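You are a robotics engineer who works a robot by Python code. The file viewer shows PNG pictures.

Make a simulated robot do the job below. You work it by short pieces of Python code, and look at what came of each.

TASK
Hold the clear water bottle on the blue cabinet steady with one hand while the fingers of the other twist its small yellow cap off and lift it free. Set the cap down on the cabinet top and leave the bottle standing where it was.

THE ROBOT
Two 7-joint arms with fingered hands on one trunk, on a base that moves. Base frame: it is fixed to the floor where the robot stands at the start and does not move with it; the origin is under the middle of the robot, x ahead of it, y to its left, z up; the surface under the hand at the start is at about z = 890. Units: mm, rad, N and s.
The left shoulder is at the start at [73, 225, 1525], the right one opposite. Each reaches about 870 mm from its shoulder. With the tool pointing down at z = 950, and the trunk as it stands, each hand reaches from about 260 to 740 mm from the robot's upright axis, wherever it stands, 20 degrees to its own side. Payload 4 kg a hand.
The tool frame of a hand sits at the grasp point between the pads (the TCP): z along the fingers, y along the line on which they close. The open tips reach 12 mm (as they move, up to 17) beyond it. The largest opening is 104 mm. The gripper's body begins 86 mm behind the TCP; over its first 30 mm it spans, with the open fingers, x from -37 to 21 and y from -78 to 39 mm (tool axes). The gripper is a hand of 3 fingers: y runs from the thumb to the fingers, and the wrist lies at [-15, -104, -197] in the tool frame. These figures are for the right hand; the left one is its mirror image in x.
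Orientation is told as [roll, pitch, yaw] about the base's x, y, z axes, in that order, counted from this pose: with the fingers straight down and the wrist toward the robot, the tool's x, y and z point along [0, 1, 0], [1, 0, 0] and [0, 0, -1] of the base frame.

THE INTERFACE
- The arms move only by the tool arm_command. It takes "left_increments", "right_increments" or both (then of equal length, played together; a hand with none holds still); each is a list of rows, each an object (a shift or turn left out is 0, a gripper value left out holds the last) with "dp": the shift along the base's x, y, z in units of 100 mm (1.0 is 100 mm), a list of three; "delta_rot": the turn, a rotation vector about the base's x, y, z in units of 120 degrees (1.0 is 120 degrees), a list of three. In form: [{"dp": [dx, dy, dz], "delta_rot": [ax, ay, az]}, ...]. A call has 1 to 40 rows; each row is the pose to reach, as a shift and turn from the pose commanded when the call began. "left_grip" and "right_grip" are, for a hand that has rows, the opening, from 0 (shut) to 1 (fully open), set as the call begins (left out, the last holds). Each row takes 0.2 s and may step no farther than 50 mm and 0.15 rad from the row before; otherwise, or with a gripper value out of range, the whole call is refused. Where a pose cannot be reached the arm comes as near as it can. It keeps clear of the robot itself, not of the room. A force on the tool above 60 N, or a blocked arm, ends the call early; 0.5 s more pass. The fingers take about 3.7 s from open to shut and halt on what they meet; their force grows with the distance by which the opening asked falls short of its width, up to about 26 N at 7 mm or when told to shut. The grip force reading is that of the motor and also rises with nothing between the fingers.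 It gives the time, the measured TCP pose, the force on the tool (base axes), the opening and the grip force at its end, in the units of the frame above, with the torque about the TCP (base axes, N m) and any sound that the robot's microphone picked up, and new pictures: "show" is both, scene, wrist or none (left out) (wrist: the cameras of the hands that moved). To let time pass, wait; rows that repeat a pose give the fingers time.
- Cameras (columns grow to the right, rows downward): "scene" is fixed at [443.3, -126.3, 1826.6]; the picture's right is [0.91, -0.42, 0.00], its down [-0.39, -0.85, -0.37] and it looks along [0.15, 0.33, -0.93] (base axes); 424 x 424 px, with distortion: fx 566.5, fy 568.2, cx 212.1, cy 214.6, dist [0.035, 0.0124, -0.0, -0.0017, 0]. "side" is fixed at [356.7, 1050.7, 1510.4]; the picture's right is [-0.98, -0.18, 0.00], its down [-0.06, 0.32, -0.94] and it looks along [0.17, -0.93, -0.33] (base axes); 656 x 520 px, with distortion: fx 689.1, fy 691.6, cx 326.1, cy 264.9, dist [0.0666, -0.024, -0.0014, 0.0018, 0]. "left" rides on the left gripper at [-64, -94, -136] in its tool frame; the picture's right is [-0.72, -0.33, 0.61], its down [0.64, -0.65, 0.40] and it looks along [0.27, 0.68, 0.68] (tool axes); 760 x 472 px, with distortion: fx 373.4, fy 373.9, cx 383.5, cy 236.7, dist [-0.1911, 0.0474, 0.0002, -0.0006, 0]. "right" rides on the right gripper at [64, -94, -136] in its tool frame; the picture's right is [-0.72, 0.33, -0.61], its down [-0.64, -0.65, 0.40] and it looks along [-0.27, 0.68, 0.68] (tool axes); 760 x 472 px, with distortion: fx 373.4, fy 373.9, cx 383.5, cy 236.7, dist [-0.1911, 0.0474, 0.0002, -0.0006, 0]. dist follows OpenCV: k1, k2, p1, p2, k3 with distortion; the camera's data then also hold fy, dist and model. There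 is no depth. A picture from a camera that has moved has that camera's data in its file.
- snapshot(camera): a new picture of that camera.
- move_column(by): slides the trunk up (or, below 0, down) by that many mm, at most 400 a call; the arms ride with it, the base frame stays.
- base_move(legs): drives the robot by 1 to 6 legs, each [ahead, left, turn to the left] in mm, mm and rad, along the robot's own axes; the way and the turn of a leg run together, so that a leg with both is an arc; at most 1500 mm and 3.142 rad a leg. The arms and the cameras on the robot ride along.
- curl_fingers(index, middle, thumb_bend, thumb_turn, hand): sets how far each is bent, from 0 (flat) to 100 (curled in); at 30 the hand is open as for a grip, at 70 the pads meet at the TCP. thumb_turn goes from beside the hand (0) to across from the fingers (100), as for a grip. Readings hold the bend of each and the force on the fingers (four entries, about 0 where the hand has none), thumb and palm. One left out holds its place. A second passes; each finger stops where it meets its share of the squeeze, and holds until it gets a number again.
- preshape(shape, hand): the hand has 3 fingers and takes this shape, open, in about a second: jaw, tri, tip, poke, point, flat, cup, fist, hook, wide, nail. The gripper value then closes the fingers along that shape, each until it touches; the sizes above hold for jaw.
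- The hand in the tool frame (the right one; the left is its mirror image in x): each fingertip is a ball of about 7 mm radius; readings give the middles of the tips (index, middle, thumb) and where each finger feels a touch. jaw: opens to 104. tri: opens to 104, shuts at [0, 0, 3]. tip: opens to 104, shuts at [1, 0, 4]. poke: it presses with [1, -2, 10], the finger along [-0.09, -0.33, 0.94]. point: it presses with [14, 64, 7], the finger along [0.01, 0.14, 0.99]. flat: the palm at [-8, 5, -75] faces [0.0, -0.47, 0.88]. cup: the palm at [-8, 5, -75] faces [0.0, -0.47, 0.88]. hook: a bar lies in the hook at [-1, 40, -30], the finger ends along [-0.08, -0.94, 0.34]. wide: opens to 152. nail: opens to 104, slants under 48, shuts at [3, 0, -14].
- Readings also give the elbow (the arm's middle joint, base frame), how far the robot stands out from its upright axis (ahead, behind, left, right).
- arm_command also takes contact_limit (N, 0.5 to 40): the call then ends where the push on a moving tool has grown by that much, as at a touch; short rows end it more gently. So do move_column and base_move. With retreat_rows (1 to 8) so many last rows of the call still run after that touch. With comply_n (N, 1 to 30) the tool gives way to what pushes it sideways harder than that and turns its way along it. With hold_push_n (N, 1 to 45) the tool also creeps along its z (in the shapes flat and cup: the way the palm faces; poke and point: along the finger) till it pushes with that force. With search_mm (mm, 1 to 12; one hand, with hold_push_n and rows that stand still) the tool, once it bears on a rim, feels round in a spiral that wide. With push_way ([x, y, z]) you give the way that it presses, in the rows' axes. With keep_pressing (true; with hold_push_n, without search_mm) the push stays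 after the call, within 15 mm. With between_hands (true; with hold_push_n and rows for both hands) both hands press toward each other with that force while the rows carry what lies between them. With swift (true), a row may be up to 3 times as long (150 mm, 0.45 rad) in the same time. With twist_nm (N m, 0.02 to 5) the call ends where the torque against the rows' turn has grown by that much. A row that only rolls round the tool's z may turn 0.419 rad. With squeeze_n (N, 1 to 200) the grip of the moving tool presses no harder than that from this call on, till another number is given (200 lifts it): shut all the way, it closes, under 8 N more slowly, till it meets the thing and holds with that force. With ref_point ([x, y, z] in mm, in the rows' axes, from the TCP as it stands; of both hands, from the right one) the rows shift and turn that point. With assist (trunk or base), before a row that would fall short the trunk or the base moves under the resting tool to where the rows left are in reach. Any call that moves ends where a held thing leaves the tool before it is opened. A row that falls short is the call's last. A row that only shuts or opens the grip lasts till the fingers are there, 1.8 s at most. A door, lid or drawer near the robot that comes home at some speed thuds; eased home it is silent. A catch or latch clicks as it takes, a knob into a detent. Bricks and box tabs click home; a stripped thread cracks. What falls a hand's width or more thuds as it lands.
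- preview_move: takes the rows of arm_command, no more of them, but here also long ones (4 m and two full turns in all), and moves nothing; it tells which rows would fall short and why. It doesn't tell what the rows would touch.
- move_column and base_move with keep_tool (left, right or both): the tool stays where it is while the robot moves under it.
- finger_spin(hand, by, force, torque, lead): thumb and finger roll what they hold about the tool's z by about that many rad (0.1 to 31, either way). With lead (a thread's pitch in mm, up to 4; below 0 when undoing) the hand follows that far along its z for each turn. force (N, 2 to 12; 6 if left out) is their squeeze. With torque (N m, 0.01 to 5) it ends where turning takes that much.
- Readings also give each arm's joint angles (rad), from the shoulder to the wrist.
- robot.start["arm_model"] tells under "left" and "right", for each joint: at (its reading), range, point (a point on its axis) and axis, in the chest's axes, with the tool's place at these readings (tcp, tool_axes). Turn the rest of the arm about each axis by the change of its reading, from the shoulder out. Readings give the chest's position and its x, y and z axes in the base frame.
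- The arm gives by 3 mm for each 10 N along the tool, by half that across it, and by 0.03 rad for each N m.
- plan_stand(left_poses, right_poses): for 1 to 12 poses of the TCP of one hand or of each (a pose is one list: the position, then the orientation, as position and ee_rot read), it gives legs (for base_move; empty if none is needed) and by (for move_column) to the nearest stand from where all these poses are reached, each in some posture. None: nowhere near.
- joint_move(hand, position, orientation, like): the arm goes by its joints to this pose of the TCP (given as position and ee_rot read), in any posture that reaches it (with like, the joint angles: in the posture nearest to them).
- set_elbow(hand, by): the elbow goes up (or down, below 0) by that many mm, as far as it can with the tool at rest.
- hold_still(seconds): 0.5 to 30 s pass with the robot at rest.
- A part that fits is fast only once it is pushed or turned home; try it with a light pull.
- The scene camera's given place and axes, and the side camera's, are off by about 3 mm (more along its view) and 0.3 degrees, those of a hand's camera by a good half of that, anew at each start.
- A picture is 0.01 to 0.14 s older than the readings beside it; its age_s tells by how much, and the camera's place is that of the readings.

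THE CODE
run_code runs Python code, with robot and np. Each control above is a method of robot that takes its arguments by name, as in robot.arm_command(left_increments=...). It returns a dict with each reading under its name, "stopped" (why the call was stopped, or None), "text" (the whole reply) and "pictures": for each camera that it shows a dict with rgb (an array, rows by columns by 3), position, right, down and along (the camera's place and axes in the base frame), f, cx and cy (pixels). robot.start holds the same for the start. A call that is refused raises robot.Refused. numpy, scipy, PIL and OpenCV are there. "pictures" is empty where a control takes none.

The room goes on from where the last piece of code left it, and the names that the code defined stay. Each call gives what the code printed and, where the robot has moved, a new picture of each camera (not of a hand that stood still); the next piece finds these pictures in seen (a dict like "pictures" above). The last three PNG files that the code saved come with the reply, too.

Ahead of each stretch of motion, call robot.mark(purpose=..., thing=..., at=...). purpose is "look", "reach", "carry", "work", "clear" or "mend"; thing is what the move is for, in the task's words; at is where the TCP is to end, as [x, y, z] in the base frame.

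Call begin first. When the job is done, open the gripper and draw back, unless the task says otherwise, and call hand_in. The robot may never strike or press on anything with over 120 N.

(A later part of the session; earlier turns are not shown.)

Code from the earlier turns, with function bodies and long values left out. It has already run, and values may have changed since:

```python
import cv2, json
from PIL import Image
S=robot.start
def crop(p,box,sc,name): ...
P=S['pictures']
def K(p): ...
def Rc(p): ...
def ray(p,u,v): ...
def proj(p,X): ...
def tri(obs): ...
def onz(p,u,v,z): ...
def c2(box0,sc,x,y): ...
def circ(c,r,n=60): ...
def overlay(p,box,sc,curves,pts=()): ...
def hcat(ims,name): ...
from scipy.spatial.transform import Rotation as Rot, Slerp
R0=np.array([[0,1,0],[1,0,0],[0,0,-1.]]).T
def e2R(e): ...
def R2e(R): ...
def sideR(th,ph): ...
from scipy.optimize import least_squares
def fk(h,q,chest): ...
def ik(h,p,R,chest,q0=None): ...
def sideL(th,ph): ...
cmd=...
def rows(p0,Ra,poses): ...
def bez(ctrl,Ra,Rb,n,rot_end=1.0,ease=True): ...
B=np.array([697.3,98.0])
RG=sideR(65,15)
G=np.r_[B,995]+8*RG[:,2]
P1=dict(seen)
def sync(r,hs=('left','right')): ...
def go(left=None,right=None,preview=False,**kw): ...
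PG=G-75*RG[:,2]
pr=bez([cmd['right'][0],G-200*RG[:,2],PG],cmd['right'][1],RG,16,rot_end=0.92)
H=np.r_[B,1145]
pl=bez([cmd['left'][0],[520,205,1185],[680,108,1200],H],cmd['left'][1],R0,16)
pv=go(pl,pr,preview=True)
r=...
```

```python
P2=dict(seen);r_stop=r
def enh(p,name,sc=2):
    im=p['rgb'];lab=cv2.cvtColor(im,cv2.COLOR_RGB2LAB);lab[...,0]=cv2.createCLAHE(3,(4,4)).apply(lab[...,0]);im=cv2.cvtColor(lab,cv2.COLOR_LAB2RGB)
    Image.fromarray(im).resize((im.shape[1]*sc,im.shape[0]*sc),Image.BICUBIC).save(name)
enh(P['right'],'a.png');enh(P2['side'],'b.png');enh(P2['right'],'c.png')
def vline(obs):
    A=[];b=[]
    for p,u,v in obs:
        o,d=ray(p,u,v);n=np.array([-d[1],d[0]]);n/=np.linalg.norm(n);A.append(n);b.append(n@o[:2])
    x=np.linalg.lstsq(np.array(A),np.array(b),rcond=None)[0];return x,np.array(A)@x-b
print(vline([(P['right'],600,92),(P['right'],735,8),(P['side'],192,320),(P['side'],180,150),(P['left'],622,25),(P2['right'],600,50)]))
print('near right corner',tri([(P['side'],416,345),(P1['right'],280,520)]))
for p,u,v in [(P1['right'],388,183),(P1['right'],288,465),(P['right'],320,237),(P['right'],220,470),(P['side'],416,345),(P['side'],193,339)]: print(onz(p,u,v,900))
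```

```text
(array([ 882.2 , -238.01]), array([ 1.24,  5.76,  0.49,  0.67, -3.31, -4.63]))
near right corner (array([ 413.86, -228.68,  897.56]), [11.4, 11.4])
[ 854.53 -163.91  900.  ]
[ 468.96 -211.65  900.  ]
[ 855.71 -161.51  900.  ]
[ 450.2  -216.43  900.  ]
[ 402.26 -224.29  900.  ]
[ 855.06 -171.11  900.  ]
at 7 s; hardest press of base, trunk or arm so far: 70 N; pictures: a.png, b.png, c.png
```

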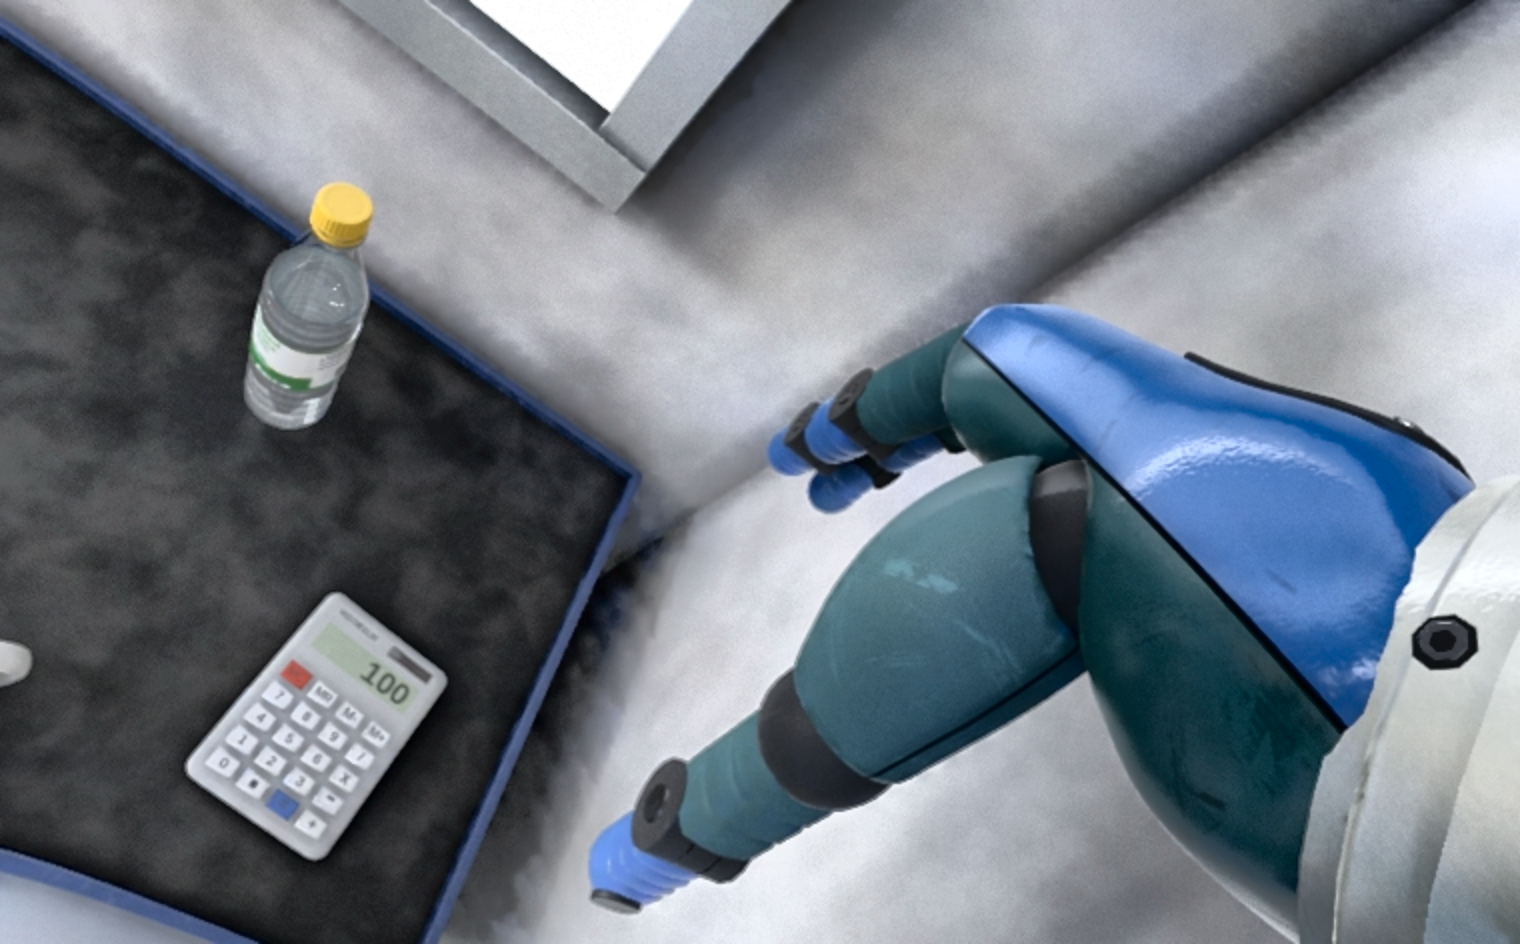

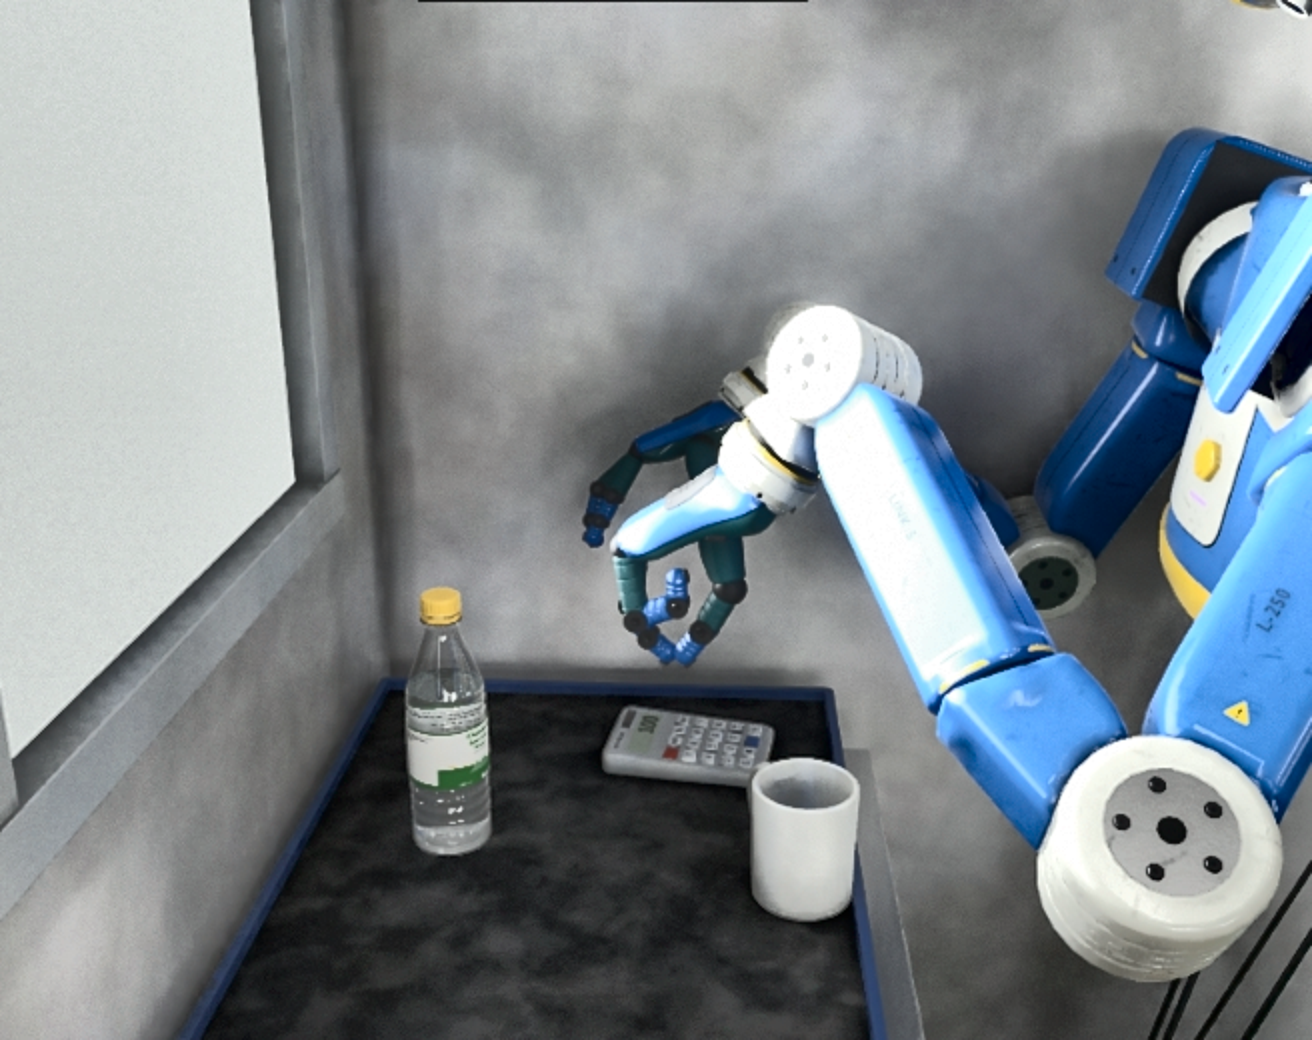

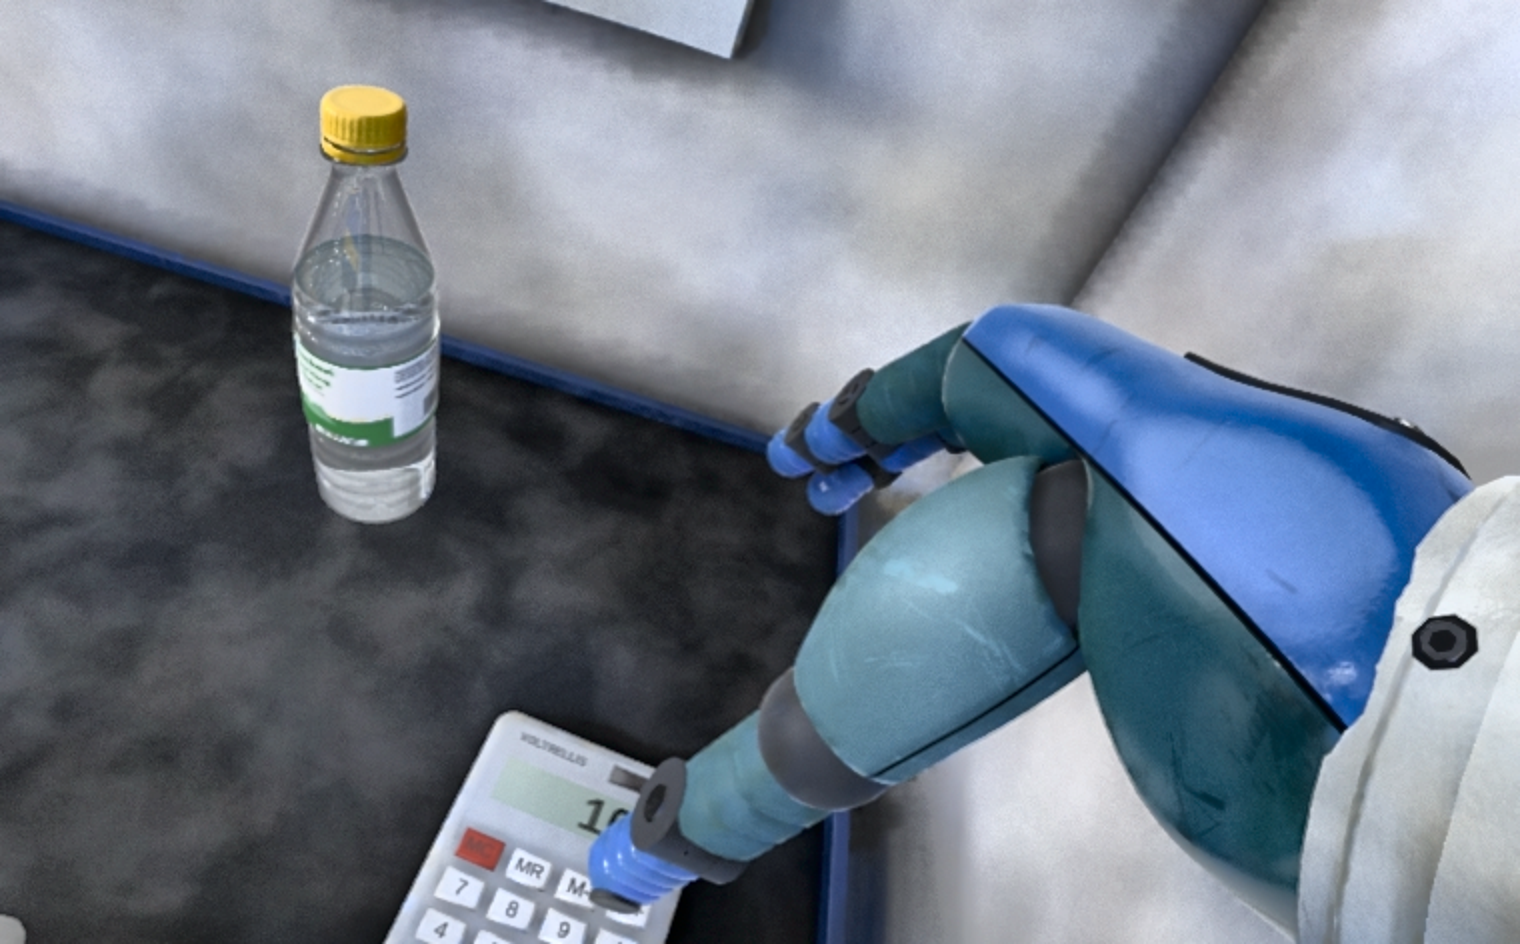

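```python
def swivel(pts):
    s,e,w=pts[1],pts[3],pts[5];a=(w-s)/np.linalg.norm(w-s);d=np.array([0,0,-1.]);d-=a*(a@d);d/=np.linalg.norm(d);v=e-s;v=v-a*(a@v)
    return np.degrees(np.arctan2(np.cross(d,v)@a,d@v))
ch=np.array([2.6,1.3,1324.6])
qa=np.array([0.449, 0.12, -0.202, 2.203, 0.021, -1.981, 0.351]);qb=np.array(r_stop['right_joint angles'])
for q in (qa,qb):
    t,R,pts=fk('right',q,ch);print(t,pts[3],pts[5],swivel(pts))
def wall_y(x): return -238-(882-x)*0.128
def sim(h,q,path,ch):
    for p,R in path:
        q,e,pts=ik(h,p,R,ch,q);print(p,q,'E',pts[3],'W',pts[5],round(swivel(pts),1),'clr',round(pts[3][1]-wall_y(pts[3][0])-62))
sim('right',qa,pr,ch)
print(qb)
for uv in [(50,265),(0,290),(30,215)]: print(onz(P['scene'],*uv,0),onz(P['scene'],*uv,140))
```

```text
[ 514.95 -124.11 1107.51] [ 241.76 -243.66 1051.12] [ 410.04 -139.63 1304.48] -12.533353145371436
[ 558.97  -90.95 1089.81] [ 215.14 -257.54 1038.37] [ 433.28 -169.41 1257.42] -11.721376178653813
[ 522.43 -120.49 1100.54] [ 0.43  0.11 -0.19  2.18  0.03 -1.93  0.36] E [ 237.24 -240.42 1048.32] W [ 416.44 -141.96 1296.37] -11.3 clr 18
[ 530.56 -115.91 1095.82] [ 0.42  0.09 -0.16  2.16  0.04 -1.88  0.38] E [ 231.46 -235.38 1044.91] W [ 421.53 -147.11 1288.66] -9.5 clr 24
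[ 540.73 -109.78 1089.91] [ 0.39  0.06 -0.14  2.14  0.06 -1.8   0.41] E [ 224.26 -228.72 1040.98] W [ 427.68 -152.95 1278.07] -7.2 clr 31
[ 552.45 -102.08 1083.07] [ 0.37  0.03 -0.11  2.11  0.08 -1.72  0.44] E [ 215.99 -220.52 1036.93] W [ 434.45 -158.73 1264.5 ] -4.6 clr 41
[ 565.25  -92.85 1075.58] [ 0.34 -0.01 -0.07  2.07  0.11 -1.62  0.47] E [ 207.06 -210.89 1033.16] W [ 441.49 -163.64 1247.97] -1.7 clr 52
[ 578.65  -82.13 1067.69] [ 0.31 -0.05 -0.04  2.03  0.14 -1.5   0.49] E [ 197.9  -199.98 1030.02] W [ 448.46 -166.92 1228.66] 1.3 clr 64
[ 592.18  -70.07 1059.69] [ 0.29 -0.09 -0.02  1.98  0.17 -1.39  0.52] E [ 189.   -188.06 1027.78] W [ 455.12 -167.91 1206.97] 4.5 clr 77
[ 605.41  -56.86 1051.82] [ 0.27 -0.14  0.01  1.92  0.21 -1.26  0.54] E [ 180.85 -175.56 1026.64] W [ 461.29 -166.14 1183.48] 7.7 clr 90
[ 617.97  -42.82 1044.3 ] [ 0.25 -0.18  0.03  1.86  0.26 -1.13  0.55] E [ 173.9  -163.06 1026.63] W [ 466.85 -161.4  1158.96] 10.9 clr 104
[ 629.54  -28.33 1037.31] [ 0.23 -0.22  0.05  1.79  0.31 -1.01  0.56] E [ 168.54 -151.32 1027.59] W [ 471.76 -153.82 1134.29] 14.0 clr 116
[ 639.9   -13.86 1031.01] [ 0.23 -0.26  0.06  1.72  0.37 -0.88  0.55] E [ 164.99 -141.16 1029.19] W [ 476.02 -143.83 1110.36] 16.7 clr 127
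[ 648.89    0.07 1025.49] [ 0.22 -0.28  0.07  1.65  0.44 -0.76  0.54] E [ 163.3  -133.35 1031.  ] W [ 479.64 -132.16 1088.07] 18.9 clr 135
[ 656.42   12.92 1020.83] [ 0.23 -0.3   0.07  1.57  0.52 -0.66  0.52] E [ 163.31 -128.4  1032.59] W [ 482.67 -119.79 1068.22] 20.3 clr 140
[ 662.46   24.11 1017.06] [ 0.23 -0.31  0.06  1.51  0.59 -0.57  0.5 ] E [ 165.29 -125.97 1033.99] W [ 485.65 -108.03 1053.49] 20.9 clr 142
[ 666.97   33.1  1014.22] [ 0.25 -0.31  0.06  1.48  0.58 -0.54  0.5 ] E [ 169.91 -122.93 1036.48] W [ 490.16  -99.04 1050.64] 21.3 clr 144
[ 669.95   39.35 1012.34] [ 0.27 -0.32  0.06  1.45  0.58 -0.53  0.49] E [ 173.08 -120.82 1038.27] W [ 493.14  -92.79 1048.76] 21.6 clr 146
[ 0.36  0.14 -0.14  2.11  0.25 -1.6   0.61]
[177.68 589.76   0.  ] [198.04 534.88 140.  ]
[  3.41 577.15   0.  ] [ 37.12 523.23 140.  ]
[173.   788.51   0.  ] [193.71 718.4  140.  ]
at 7 s; hardest press of base, trunk or arm so far: 70 N; pictures: none, as the robot has not moved
```

```python
print('stack top corner',tri([(P['scene'],135,4),(P['left'],301,401),(P1['left'],216,386)]))
print('wheel',onz(P['scene'],50,385,100),onz(P['scene'],50,385,200),'front',onz(P['scene'],110,372,150),onz(P['scene'],100,358,100),onz(P['scene'],94,402,200))
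print('cab bar',onz(P['scene'],28,206,860),onz(P1['scene'],140,420,860))
crop(P1['scene'],(0,200,200,424),5,'a.png')
for q in ([0.14, 0.871, -0.127, 2.447, 0.627, -1.651, 0.731],r_stop['left_joint angles']):
    t,R,pts=fk('left',np.array(q),ch);print(t,pts[3],pts[5],swivel(pts))
print(pv.keys())
```

```text
stack top corner (array([648.74, 666.7 , 923.47]), [8.9, 11.6, 10.9])
wheel [ 77.18 205.85 100.  ] [ 98.39 186.61 200.  ] front [253.33 157.98 150.  ] [234.97 216.4  100.  ] [192.1   94.33 200.  ]
cab bar [302.46 376.27 860.  ] [351.15 -51.61 860.  ]
[ 444.25  249.29 1079.55] [ 140.14  465.3  1123.88] [ 339.23  264.39 1276.43] 51.65823620914636
[ 488.79  221.62 1125.61] [ 220.23  443.21 1140.06] [ 384.41  236.09 1322.87] 49.03254283743595
dict_keys(['stopped', 'text', 'every row is in reach', 'left fingertips at the last pose, as now bent (base frame)', 'right fingertips at the last pose, as now bent (base frame)', 'pictures'])
at 7 s; hardest press of base, trunk or arm so far: 70 N; pictures: a.png
```

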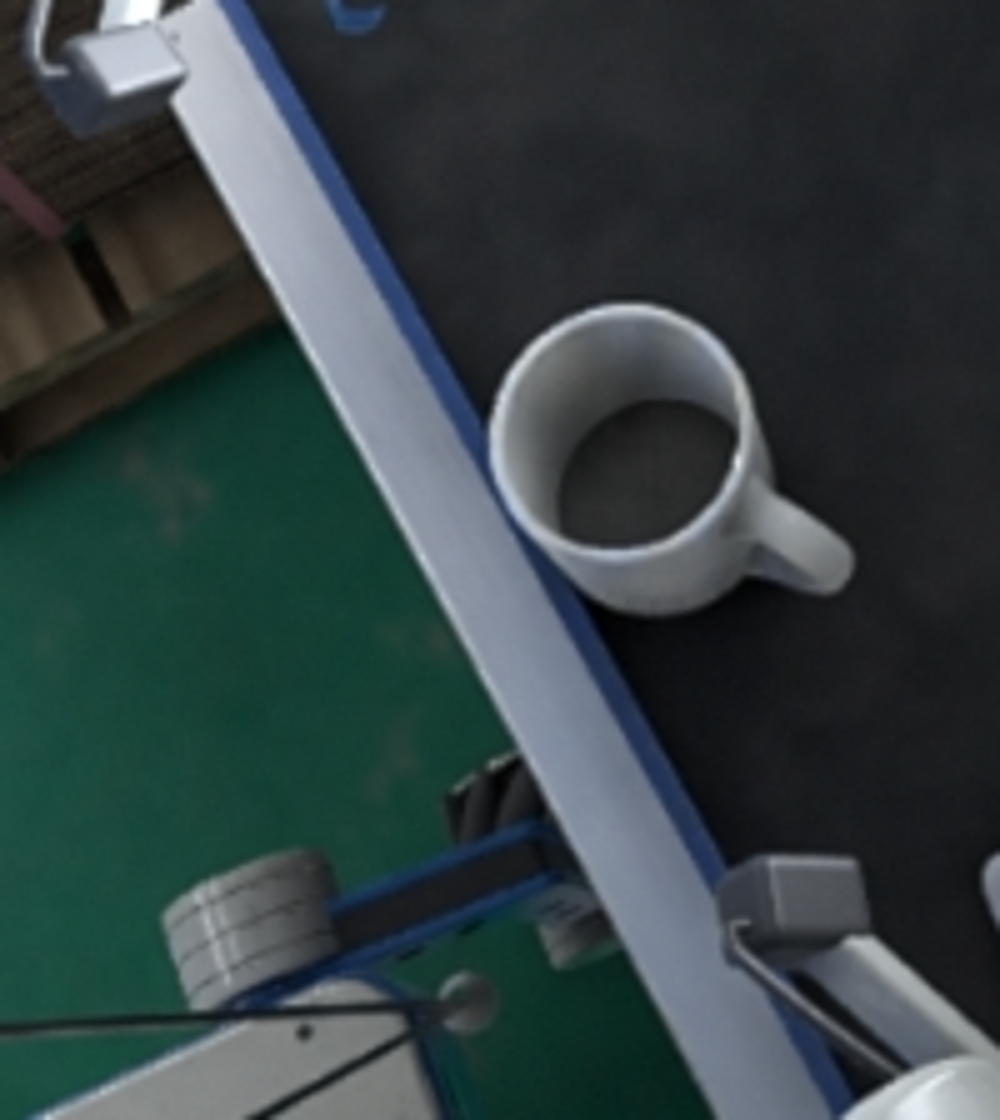

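```python
robot.mark(purpose='mend',thing='clear water bottle',at=[545,-4,1086])
r=robot.base_move(legs=[[-16,90,0]]);print(r['text']);sync(r)
```

```text
t: 8.5
left_position: [477.1, 316.6, 1122.2]
left_ee_rot: [-0.004, 0.003, 0.0]
left_ft_force: [0.3, 0.7, 0.0]
left_moment: [-0.02, 0.01, -0.02]
left_width: 52.8
left_finger_force: 0.0
left_shape: tip
left_bend: [49.0, 93.0, 50.0, 100.0]
left_finger forces: [0.0, 0.0, 0.1, 0.1, 0.0, 0.0]
left_fingertips: [[0.0, 33.5, 4.0], [9.5, -4.4, -48.0], [0.3, -34.2, 3.3]]
left_joint angles: [0.417, 0.82, -0.199, 2.332, 0.679, -1.787, 0.764]
left_elbow: [204.2, 533.9, 1140.0]
right_position: [545.4, 4.1, 1087.9]
right_ee_rot: [0.391, -0.071, -0.099]
right_ft_force: [-0.1, 0.2, 0.3]
right_moment: [0.0, 0.02, -0.04]
right_width: 103.7
right_finger_force: 0.1
right_shape: jaw
right_bend: [30.0, 30.0, 30.0, 97.0]
right_finger forces: [0.0, 0.0, 0.0, 0.0, 0.0, 0.0]
right_fingertips: [[5.9, 58.4, 3.1], [-10.7, 58.9, 3.8], [-0.1, -59.2, 2.2]]
right_joint angles: [0.358, 0.143, -0.15, 2.11, 0.241, -1.602, 0.616]
right_elbow: [199.4, -166.0, 1038.4]
trunk travel left (down, up): [-741.0, 199.0]
robot x, y, heading: [-19.6, 86.7, -0.003]
stands out: [634.0, 323.0, 526.0, 312.0]
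chest position: [-13.2, 93.8, 1325.3]
chest axes: [[1.0, -0.0013, -0.0025], [0.0012, 1.0, -0.0036], [0.0025, 0.0036, 1.0]]
hardest press of base, trunk or arm so far: 70 N
stops so far: 1
at 8 s; hardest press of base, trunk or arm so far: 70 N; pictures: scene, right, left, side
```

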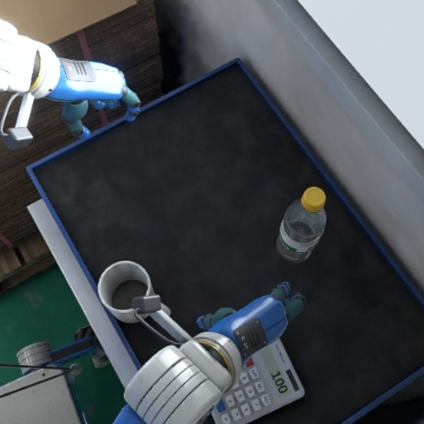

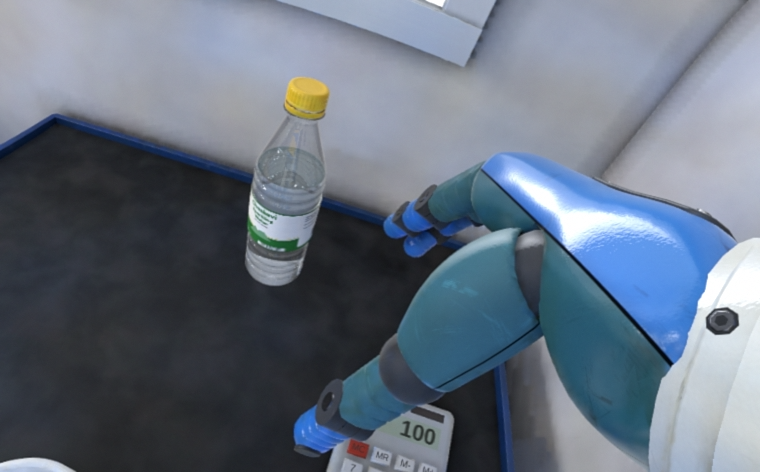

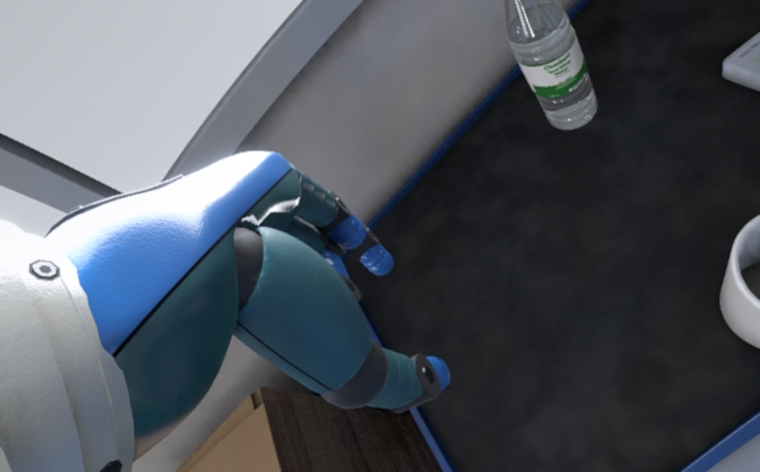

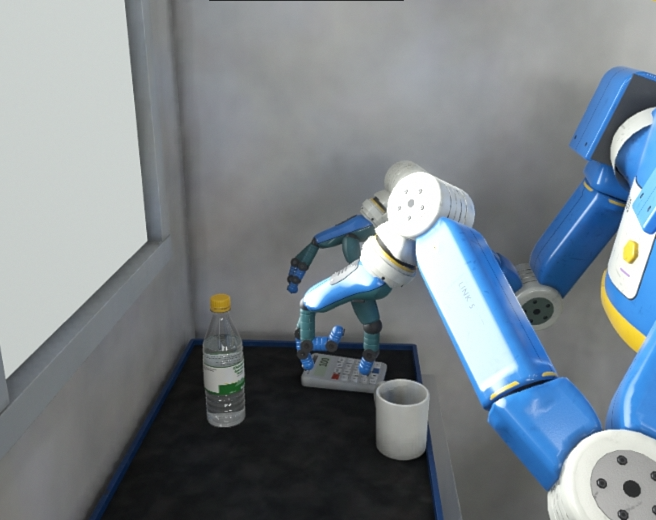

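```python
s=robot.snapshot(camera='scene');print(s['text'][:600])
if 'left_position' in s: sync(s)
ch=np.array(r['chest position'])
RL=e2R([0,0,np.radians(-20)])
pr=bez([cmd['right'][0],G-130*RG[:,2],PG],cmd['right'][1],RG,14,rot_end=0.95)
pl=bez([cmd['left'][0],[560,240,1180],[680,112,1190],H],cmd['left'][1],RL,14)
sim('right',np.array(r['right_joint angles']),pr[1::2],ch)
sim('left',np.array(r['left_joint angles']),pl[1::2],ch)
pv=go(pl,pr,preview=True);print(pv['text'])
```

```text
taken
[ 556.98    2.81 1080.94] [ 0.33  0.12 -0.11  2.06  0.27 -1.51  0.62] E [ 191.94 -159.43 1035.1 ] W [ 427.31  -84.67 1240.88] -9.7 clr 105
[ 576.27    1.53 1069.34] [ 0.29  0.08 -0.06  2.    0.32 -1.36  0.63] E [ 179.36 -151.04 1029.18] W [ 438.48 -100.98 1212.7 ] -6.5 clr 115
[ 600.19    1.9  1054.92] [ 0.26  0.04  0.01  1.9   0.4  -1.18  0.62] E [ 168.94 -138.69 1024.75] W [ 452.22 -115.39 1174.9 ] -2.6 clr 129
[ 625.37    5.86 1039.69] [ 0.25 -0.01  0.06  1.77  0.51 -0.98  0.6 ] E [ 164.34 -124.54 1023.18] W [ 466.77 -122.   1132.12] 1.3 clr 143
[ 647.84   15.04 1026.02] [ 0.26 -0.06  0.1   1.63  0.64 -0.8   0.55] E [ 165.39 -111.02 1024.19] W [ 479.77 -117.58 1090.93] 4.8 clr 157
[ 663.2    28.4  1016.57] [ 0.27 -0.09  0.11  1.51  0.77 -0.65  0.5 ] E [ 168.29  -99.75 1026.21] W [ 488.07 -104.26 1058.74] 7.4 clr 168
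[ 669.95   39.35 1012.34] [ 0.29 -0.11  0.11  1.46  0.8  -0.6   0.47] E [ 172.34  -94.04 1028.35] W [ 493.14  -92.79 1048.76] 8.4 clr 173
[ 495.65  299.21 1134.01] [ 0.51  0.79 -0.24  2.26  0.68 -1.79  0.74] E [ 228.37  523.2  1145.93] W [ 392.25  318.22 1331.4 ] 48.2 clr 783
[ 527.14  268.77 1149.8 ] [ 0.64  0.72 -0.31  2.14  0.68 -1.79  0.71] E [ 266.51  498.63 1157.7 ] W [ 424.71  292.82 1347.15] 47.1 clr 753
[ 566.85  229.33 1163.71] [ 0.79  0.64 -0.38  1.98  0.67 -1.76  0.66] E [ 304.7   465.12 1173.91] W [ 465.97  259.54 1361.01] 46.3 clr 715
[ 609.59  186.07 1171.93] [ 0.92  0.54 -0.45  1.77  0.66 -1.69  0.59] E [ 336.18  426.79 1192.7 ] W [ 510.77  222.72 1369.18] 45.8 clr 673
[ 649.93  144.91 1172.06] [ 1.03  0.45 -0.5   1.55  0.65 -1.59  0.51] E [ 358.36  388.14 1211.31] W [ 553.42  187.46 1369.27] 45.5 clr 631
[ 681.83  112.65 1162.32] [ 1.11  0.37 -0.53  1.34  0.64 -1.48  0.44] E [ 370.58  355.31 1225.17] W [ 587.45  159.86 1359.5 ] 45.4 clr 597
[ 697.3   98.  1145. ] [ 1.13  0.32 -0.55  1.23  0.64 -1.4   0.39] E [ 373.17  339.37 1227.23] W [ 604.32  147.96 1342.16] 45.3 clr 580
every row is in reach
left fingertips at the last pose, as now bent (base frame): [[728.0, 82.0, 1144.0], [695.0, 103.0, 1195.0], [663.0, 106.0, 1144.0]]
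right fingertips at the last pose, as now bent (base frame): [[723.0, 15.0, 1018.0], [723.0, 11.0, 1002.0], [616.0, 62.0, 1012.0]]
at 8 s; hardest press of base, trunk or arm so far: 70 N; pictures: scene, side
```

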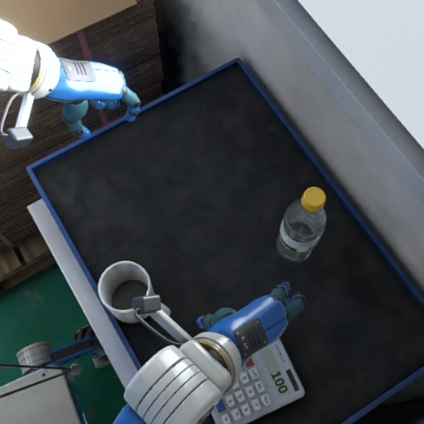

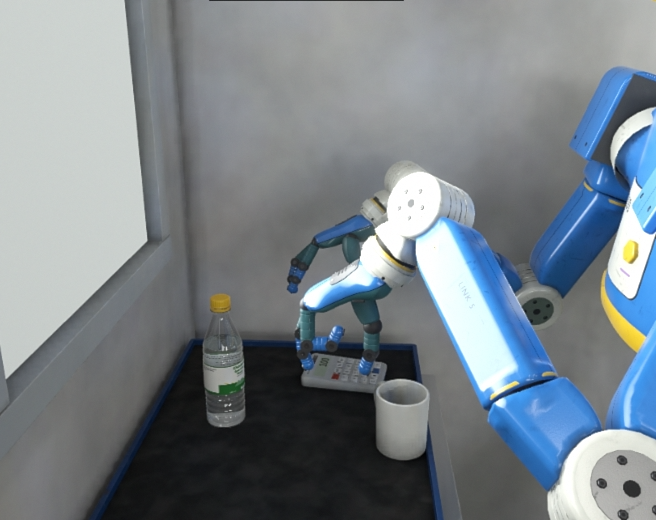

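```python
robot.mark(purpose='reach',thing='clear water bottle and its yellow cap',at=[float(x) for x in PG])
r=go(pl,pr);print(r['text'])
```

```text
t: 12.4
left_position: [696.8, 94.2, 1148.3]
left_ee_rot: [0.002, 0.003, -0.35]
left_ft_force: [-0.1, 0.5, -0.5]
left_moment: [0.0, -0.02, 0.0]
left_width: 53.0
left_finger_force: 0.0
left_shape: tip
left_bend: [49.0, 93.0, 50.0, 100.0]
left_finger forces: [0.0, 0.1, 0.0, 0.0, 0.0, 0.0]
left_fingertips: [[0.0, 33.5, 4.0], [9.5, -4.4, -48.0], [0.3, -34.2, 3.3]]
left_joint angles: [1.134, 0.337, -0.559, 1.264, 0.653, -1.419, 0.408]
left_elbow: [375.5, 339.7, 1225.4]
right_position: [669.0, 36.1, 1013.3]
right_ee_rot: [1.311, -0.004, -0.435]
right_ft_force: [-0.3, 1.0, 0.3]
right_moment: [-0.01, 0.01, 0.01]
right_width: 103.7
right_finger_force: 0.1
right_shape: jaw
right_bend: [30.0, 30.0, 30.0, 97.0]
right_finger forces: [0.0, 0.0, 0.0, 0.0, 0.0, 0.0]
right_fingertips: [[5.9, 58.4, 3.1], [-10.7, 58.9, 3.8], [-0.1, -59.2, 2.2]]
right_joint angles: [0.3, 0.211, -0.251, 1.487, 0.71, -0.379, 0.977]
right_elbow: [182.4, -187.9, 1031.3]
left joints allow a turn about the tool's z of: [1.047, -1.396]
right joints allow a turn about the tool's z of: [2.618, -1.571]
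trunk travel left (down, up): [-741.0, 199.0]
robot x, y, heading: [-19.6, 86.6, -0.003]
stands out: [763.0, 322.0, 329.0, 345.0]
chest position: [-12.1, 88.8, 1325.2]
chest axes: [[1.0, -0.0013, -0.0029], [0.0013, 1.0, 0.0003], [0.0029, -0.0003, 1.0]]
hardest press of base, trunk or arm so far: 70 N
stops so far: 1
at 12 s; hardest press of base, trunk or arm so far: 70 N; pictures: scene, right, left, side
```

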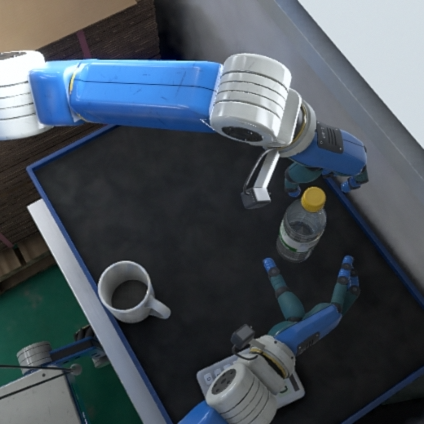

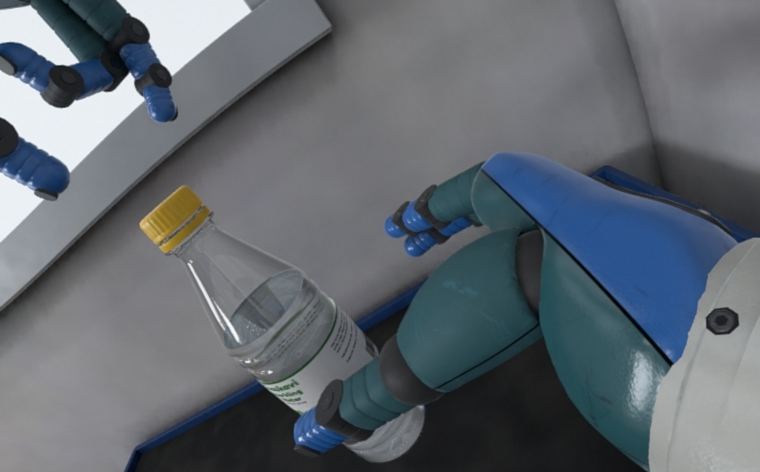

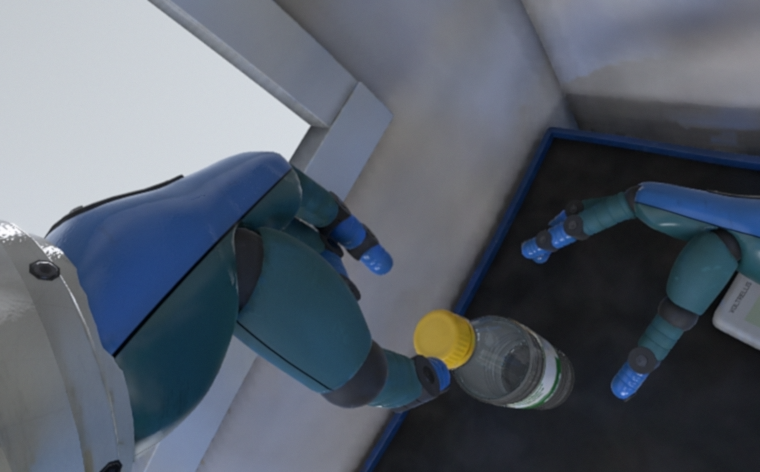

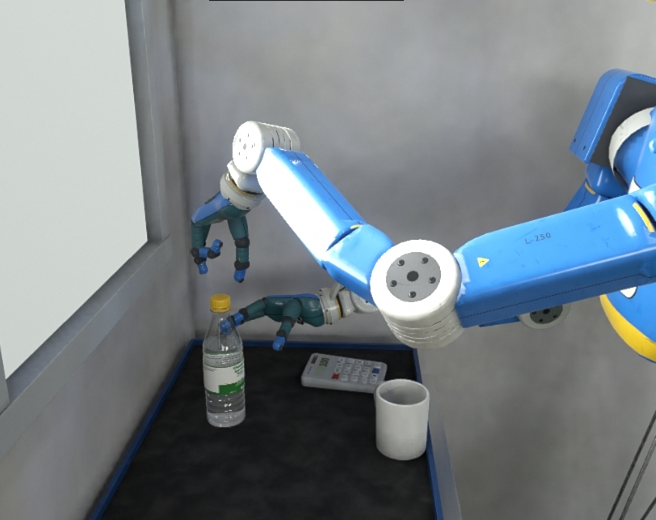

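```python
P3=dict(seen);r3=r
def tips(r,h): return np.array(r[h+'_position'])+np.array(r[h+'_fingertips'])@e2R(r[h+'_ee_rot']).T
def ymask(p):
    hsv=cv2.cvtColor(p['rgb'],cv2.COLOR_RGB2HSV);return ((hsv[...,0]>15)&(hsv[...,0]<35)&(hsv[...,1]>110)&(hsv[...,2]>60)).astype(np.uint8)
def yhull(p,X,rad=60):
    m=ymask(p);c=proj(p,X)[0];yy,xx=np.nonzero(m);k=np.hypot(xx-c[0],yy-c[1])<rad
    return np.c_[xx[k],yy[k]].astype(float)
D=np.c_[np.cos(np.arange(24)*np.pi/12),np.sin(np.arange(24)*np.pi/12)]
def capfit(ps,x0):
    sup=[(yhull(p,[x0[0],x0[1],x0[2]-10])@D.T).max(0)+.4 for p in ps]
    def f(x):
        C=np.vstack([circ((x[0],x[1],x[2]),x[3]-1),circ((x[0],x[1],x[2]-1),x[3]),circ((x[0],x[1],x[2]-x[4]),x[3])])
        return np.concatenate([(proj(p,C)@D.T).max(0)-s for p,s in zip(ps,sup)])
    s=least_squares(f,x0,loss='soft_l1',diff_step=1e-5);return s.x,np.abs(s.fun).mean()
x,e=capfit([P3['left'],P3['right']],[697,98,1108,15.5,20]);print(x,e)
cur=[circ((x[0],x[1],x[2]),x[3]),circ((x[0],x[1],x[2]-15),x[3]),circ((x[0],x[1],897),31),circ((x[0],x[1],1003),32.5),circ((x[0],x[1],957),32.5)]
T=np.vstack([tips(r,'left'),tips(r,'right')])
Image.fromarray(overlay(P3['right'],(0,60,460,472),3,cur,T)).save('a.png')
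Image.fromarray(overlay(P3['left'],(340,220,680,430),4,cur,T)).save('b.png')
Image.fromarray(overlay(P3['side'],(170,230,320,440),5,cur,T)).save('c.png')
```

```text
[ 697.6    99.31 1105.21   15.36   18.18] 0.4482177575504
at 12 s; hardest press of base, trunk or arm so far: 70 N; pictures: a.png, b.png, c.png
```

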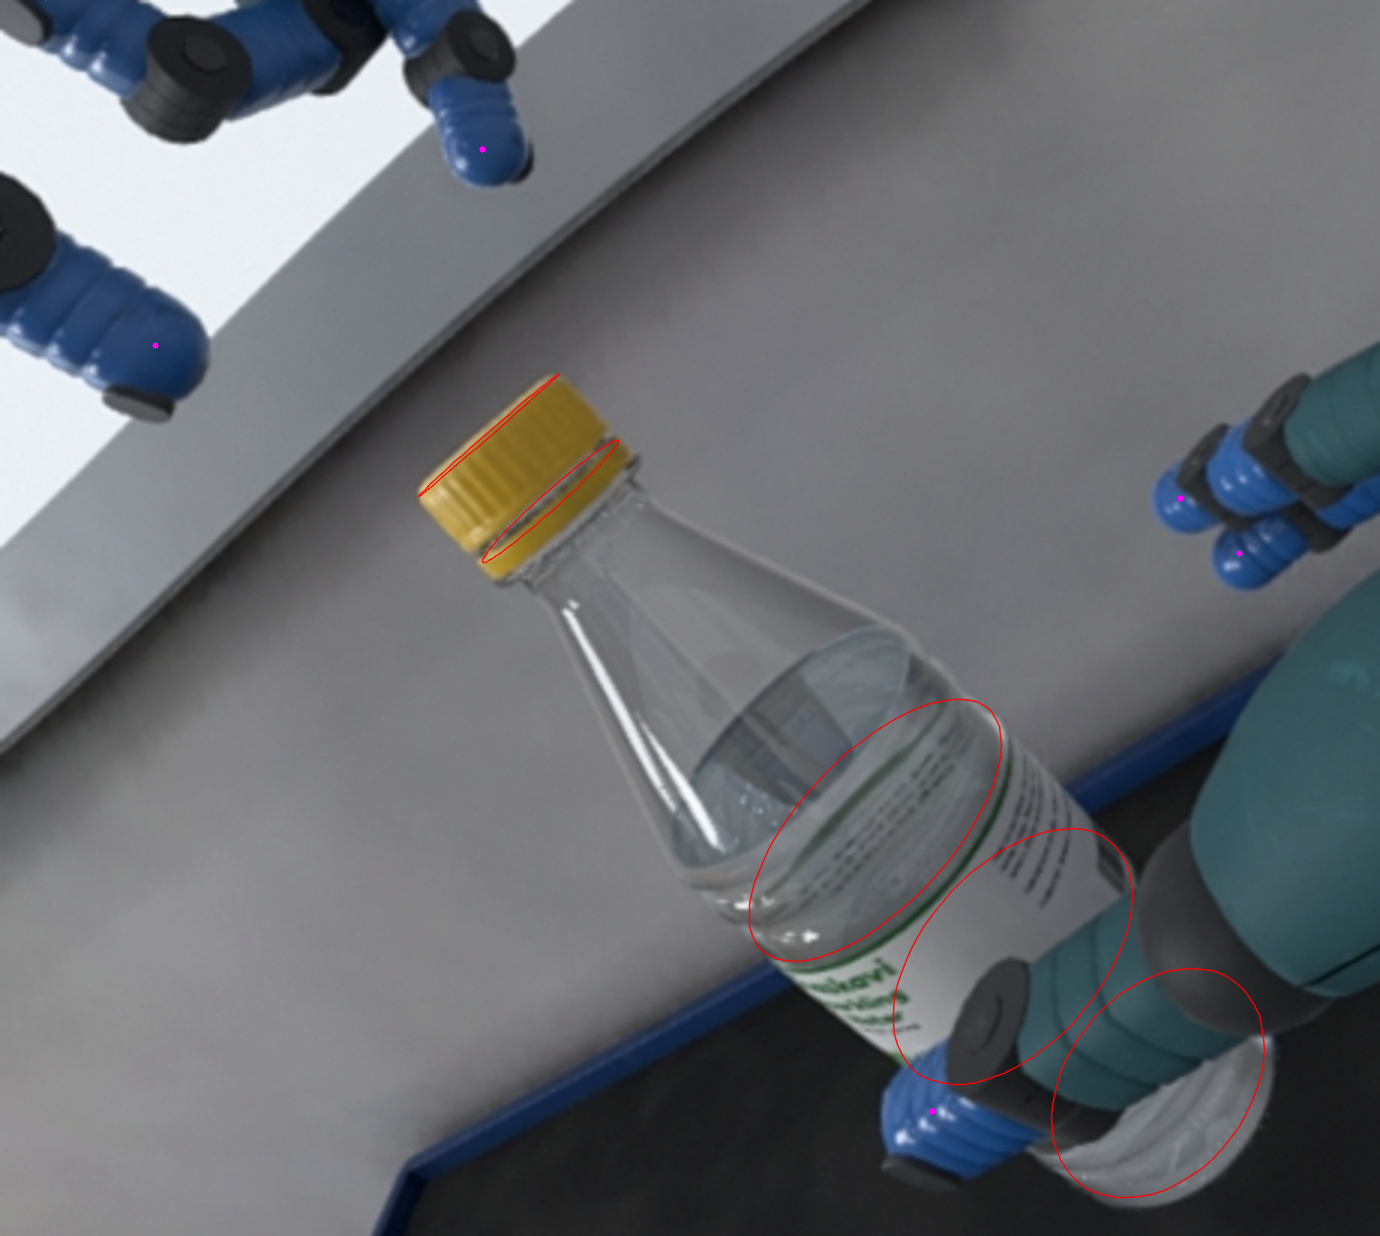

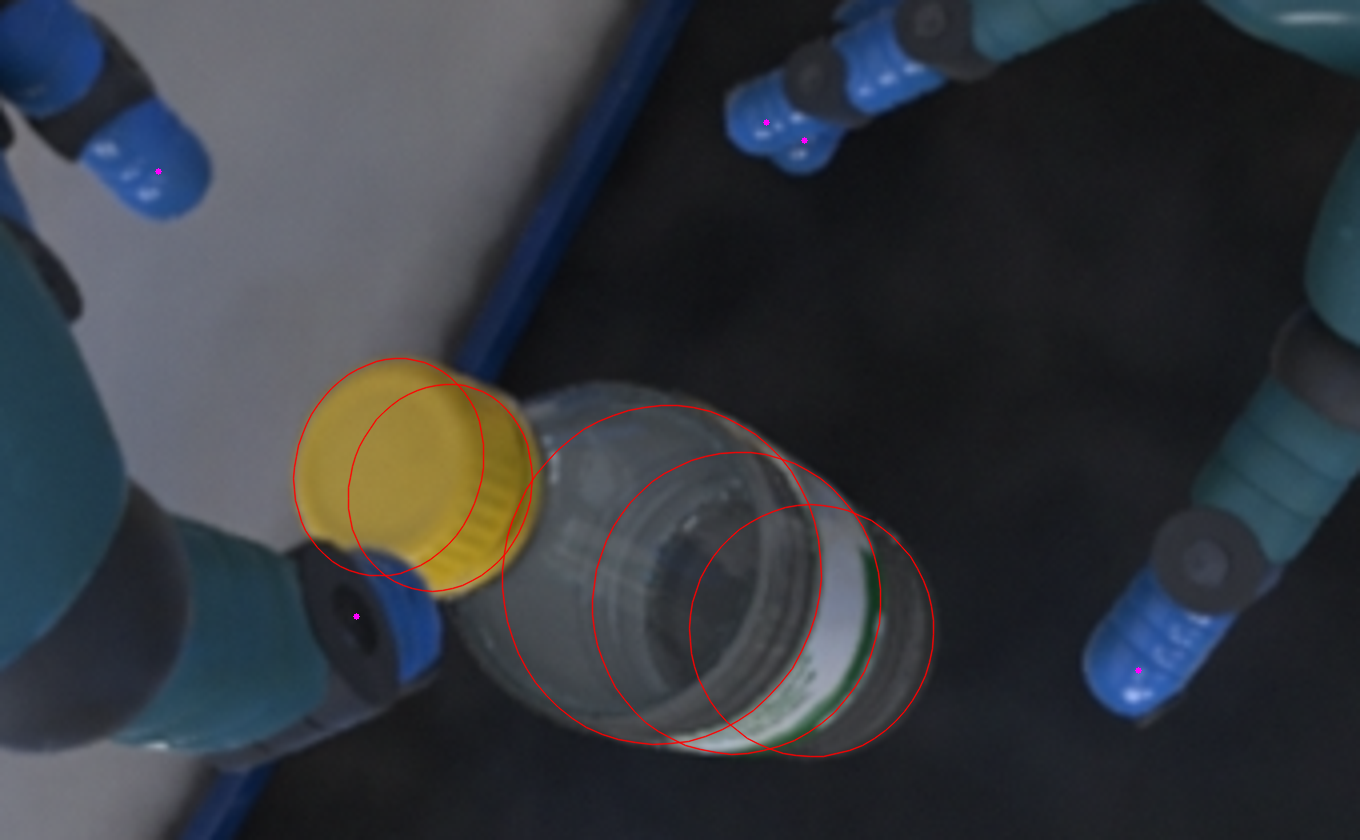

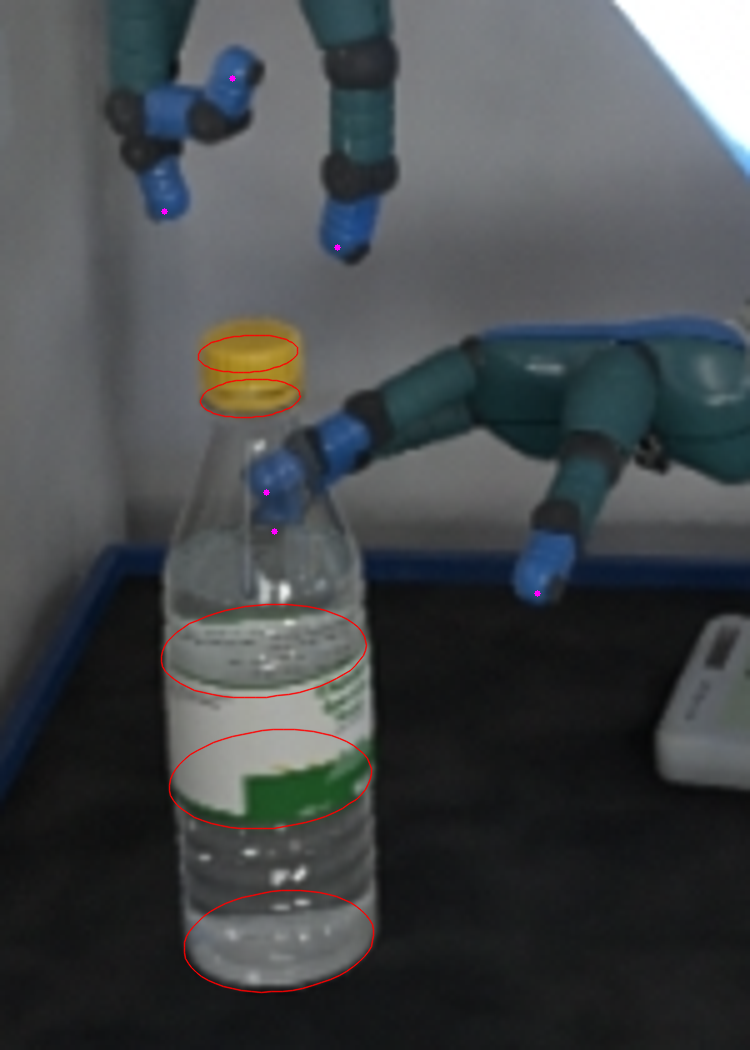

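```python
sync(r)
B=x[:2].copy();G=np.r_[B,988]+6*RG[:,2]
robot.mark(purpose='reach',thing='clear water bottle',at=[float(v) for v in G])
pr=bez([cmd['right'][0],G-45*RG[:,2],G],cmd['right'][1],RG,7)
r=go(right=pr,right_grip=0.8,show='wrist');print(r['stopped'],r['right_position'],r['right_ft_force'],r['right_width'],r['right_finger forces'],r['right_elbow'],G)
if not r['stopped'] and np.linalg.norm(np.array(r['right_position'])-G)<2.5:
    r=go(right=[(G,RG)],right_grip=0.0,squeeze_n=20);print(r['text'])
```

```text
None [699.7, 104.3, 985.0] [0.3, -0.7, 0.1] 84.3 [0.0, 0.1, 0.0, 0.0, 0.0, 0.0] [217.5, -133.7, 1045.6] [700.05 104.56 986.45]
t: 17.0
left_position: [696.0, 93.5, 1147.7]
left_ee_rot: [0.0, 0.003, -0.35]
left_ft_force: [-0.5, 0.2, 0.9]
left_mean force: [0.23, 0.08, 0.16]
left_moment: [-0.01, 0.0, -0.01]
left_width: 53.0
left_finger_force: 0.0
left_shape: tip
left_bend: [49.0, 93.0, 50.0, 100.0]
left_finger forces: [0.0, 0.0, 0.1, 0.0, 0.0, 0.0]
left_fingertips: [[0.0, 33.5, 4.0], [9.5, -4.4, -48.0], [0.3, -34.2, 3.3]]
left_joint angles: [1.134, 0.337, -0.559, 1.264, 0.653, -1.421, 0.408]
left_elbow: [377.9, 341.6, 1230.5]
right_position: [700.1, 104.3, 985.7]
right_ee_rot: [1.309, 0.002, -0.436]
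right_ft_force: [0.5, 1.5, 0.1]
right_mean force: [0.56, 0.05, -0.12]
right_moment: [-0.03, 0.0, 0.02]
right_width: 49.7
right_finger_force: 20.1
right_shape: jaw
right_bend: [52.0, 50.0, 53.0, 100.0]
right_finger forces: [11.3, 7.3, 0.1, 0.0, 19.1, 0.1]
right_fingertips: [[5.8, 31.7, 4.2], [-11.4, 33.1, 2.1], [0.0, -35.4, 2.9]]
right_touch: [[5.3, 26.5, 2.0], [-10.8, 29.2, 2.8], [-0.1, -30.2, 2.1]]
right_joint angles: [0.429, 0.061, -0.274, 1.222, 0.648, -0.257, 0.942]
right_elbow: [220.1, -136.8, 1047.6]
right joints allow a turn about the tool's z of: [0.349, -1.047]
trunk travel left (down, up): [-741.0, 199.0]
robot x, y, heading: [-19.6, 86.6, -0.003]
stands out: [764.0, 322.0, 330.0, 290.0]
chest position: [-10.5, 90.1, 1325.0]
chest axes: [[1.0, -0.0013, -0.0032], [0.0013, 1.0, -0.0002], [0.0032, 0.0002, 1.0]]
hardest press of base, trunk or arm so far: 70 N
stops so far: 1
at 17 s; hardest press of base, trunk or arm so far: 70 N; pictures: scene, right, side
```

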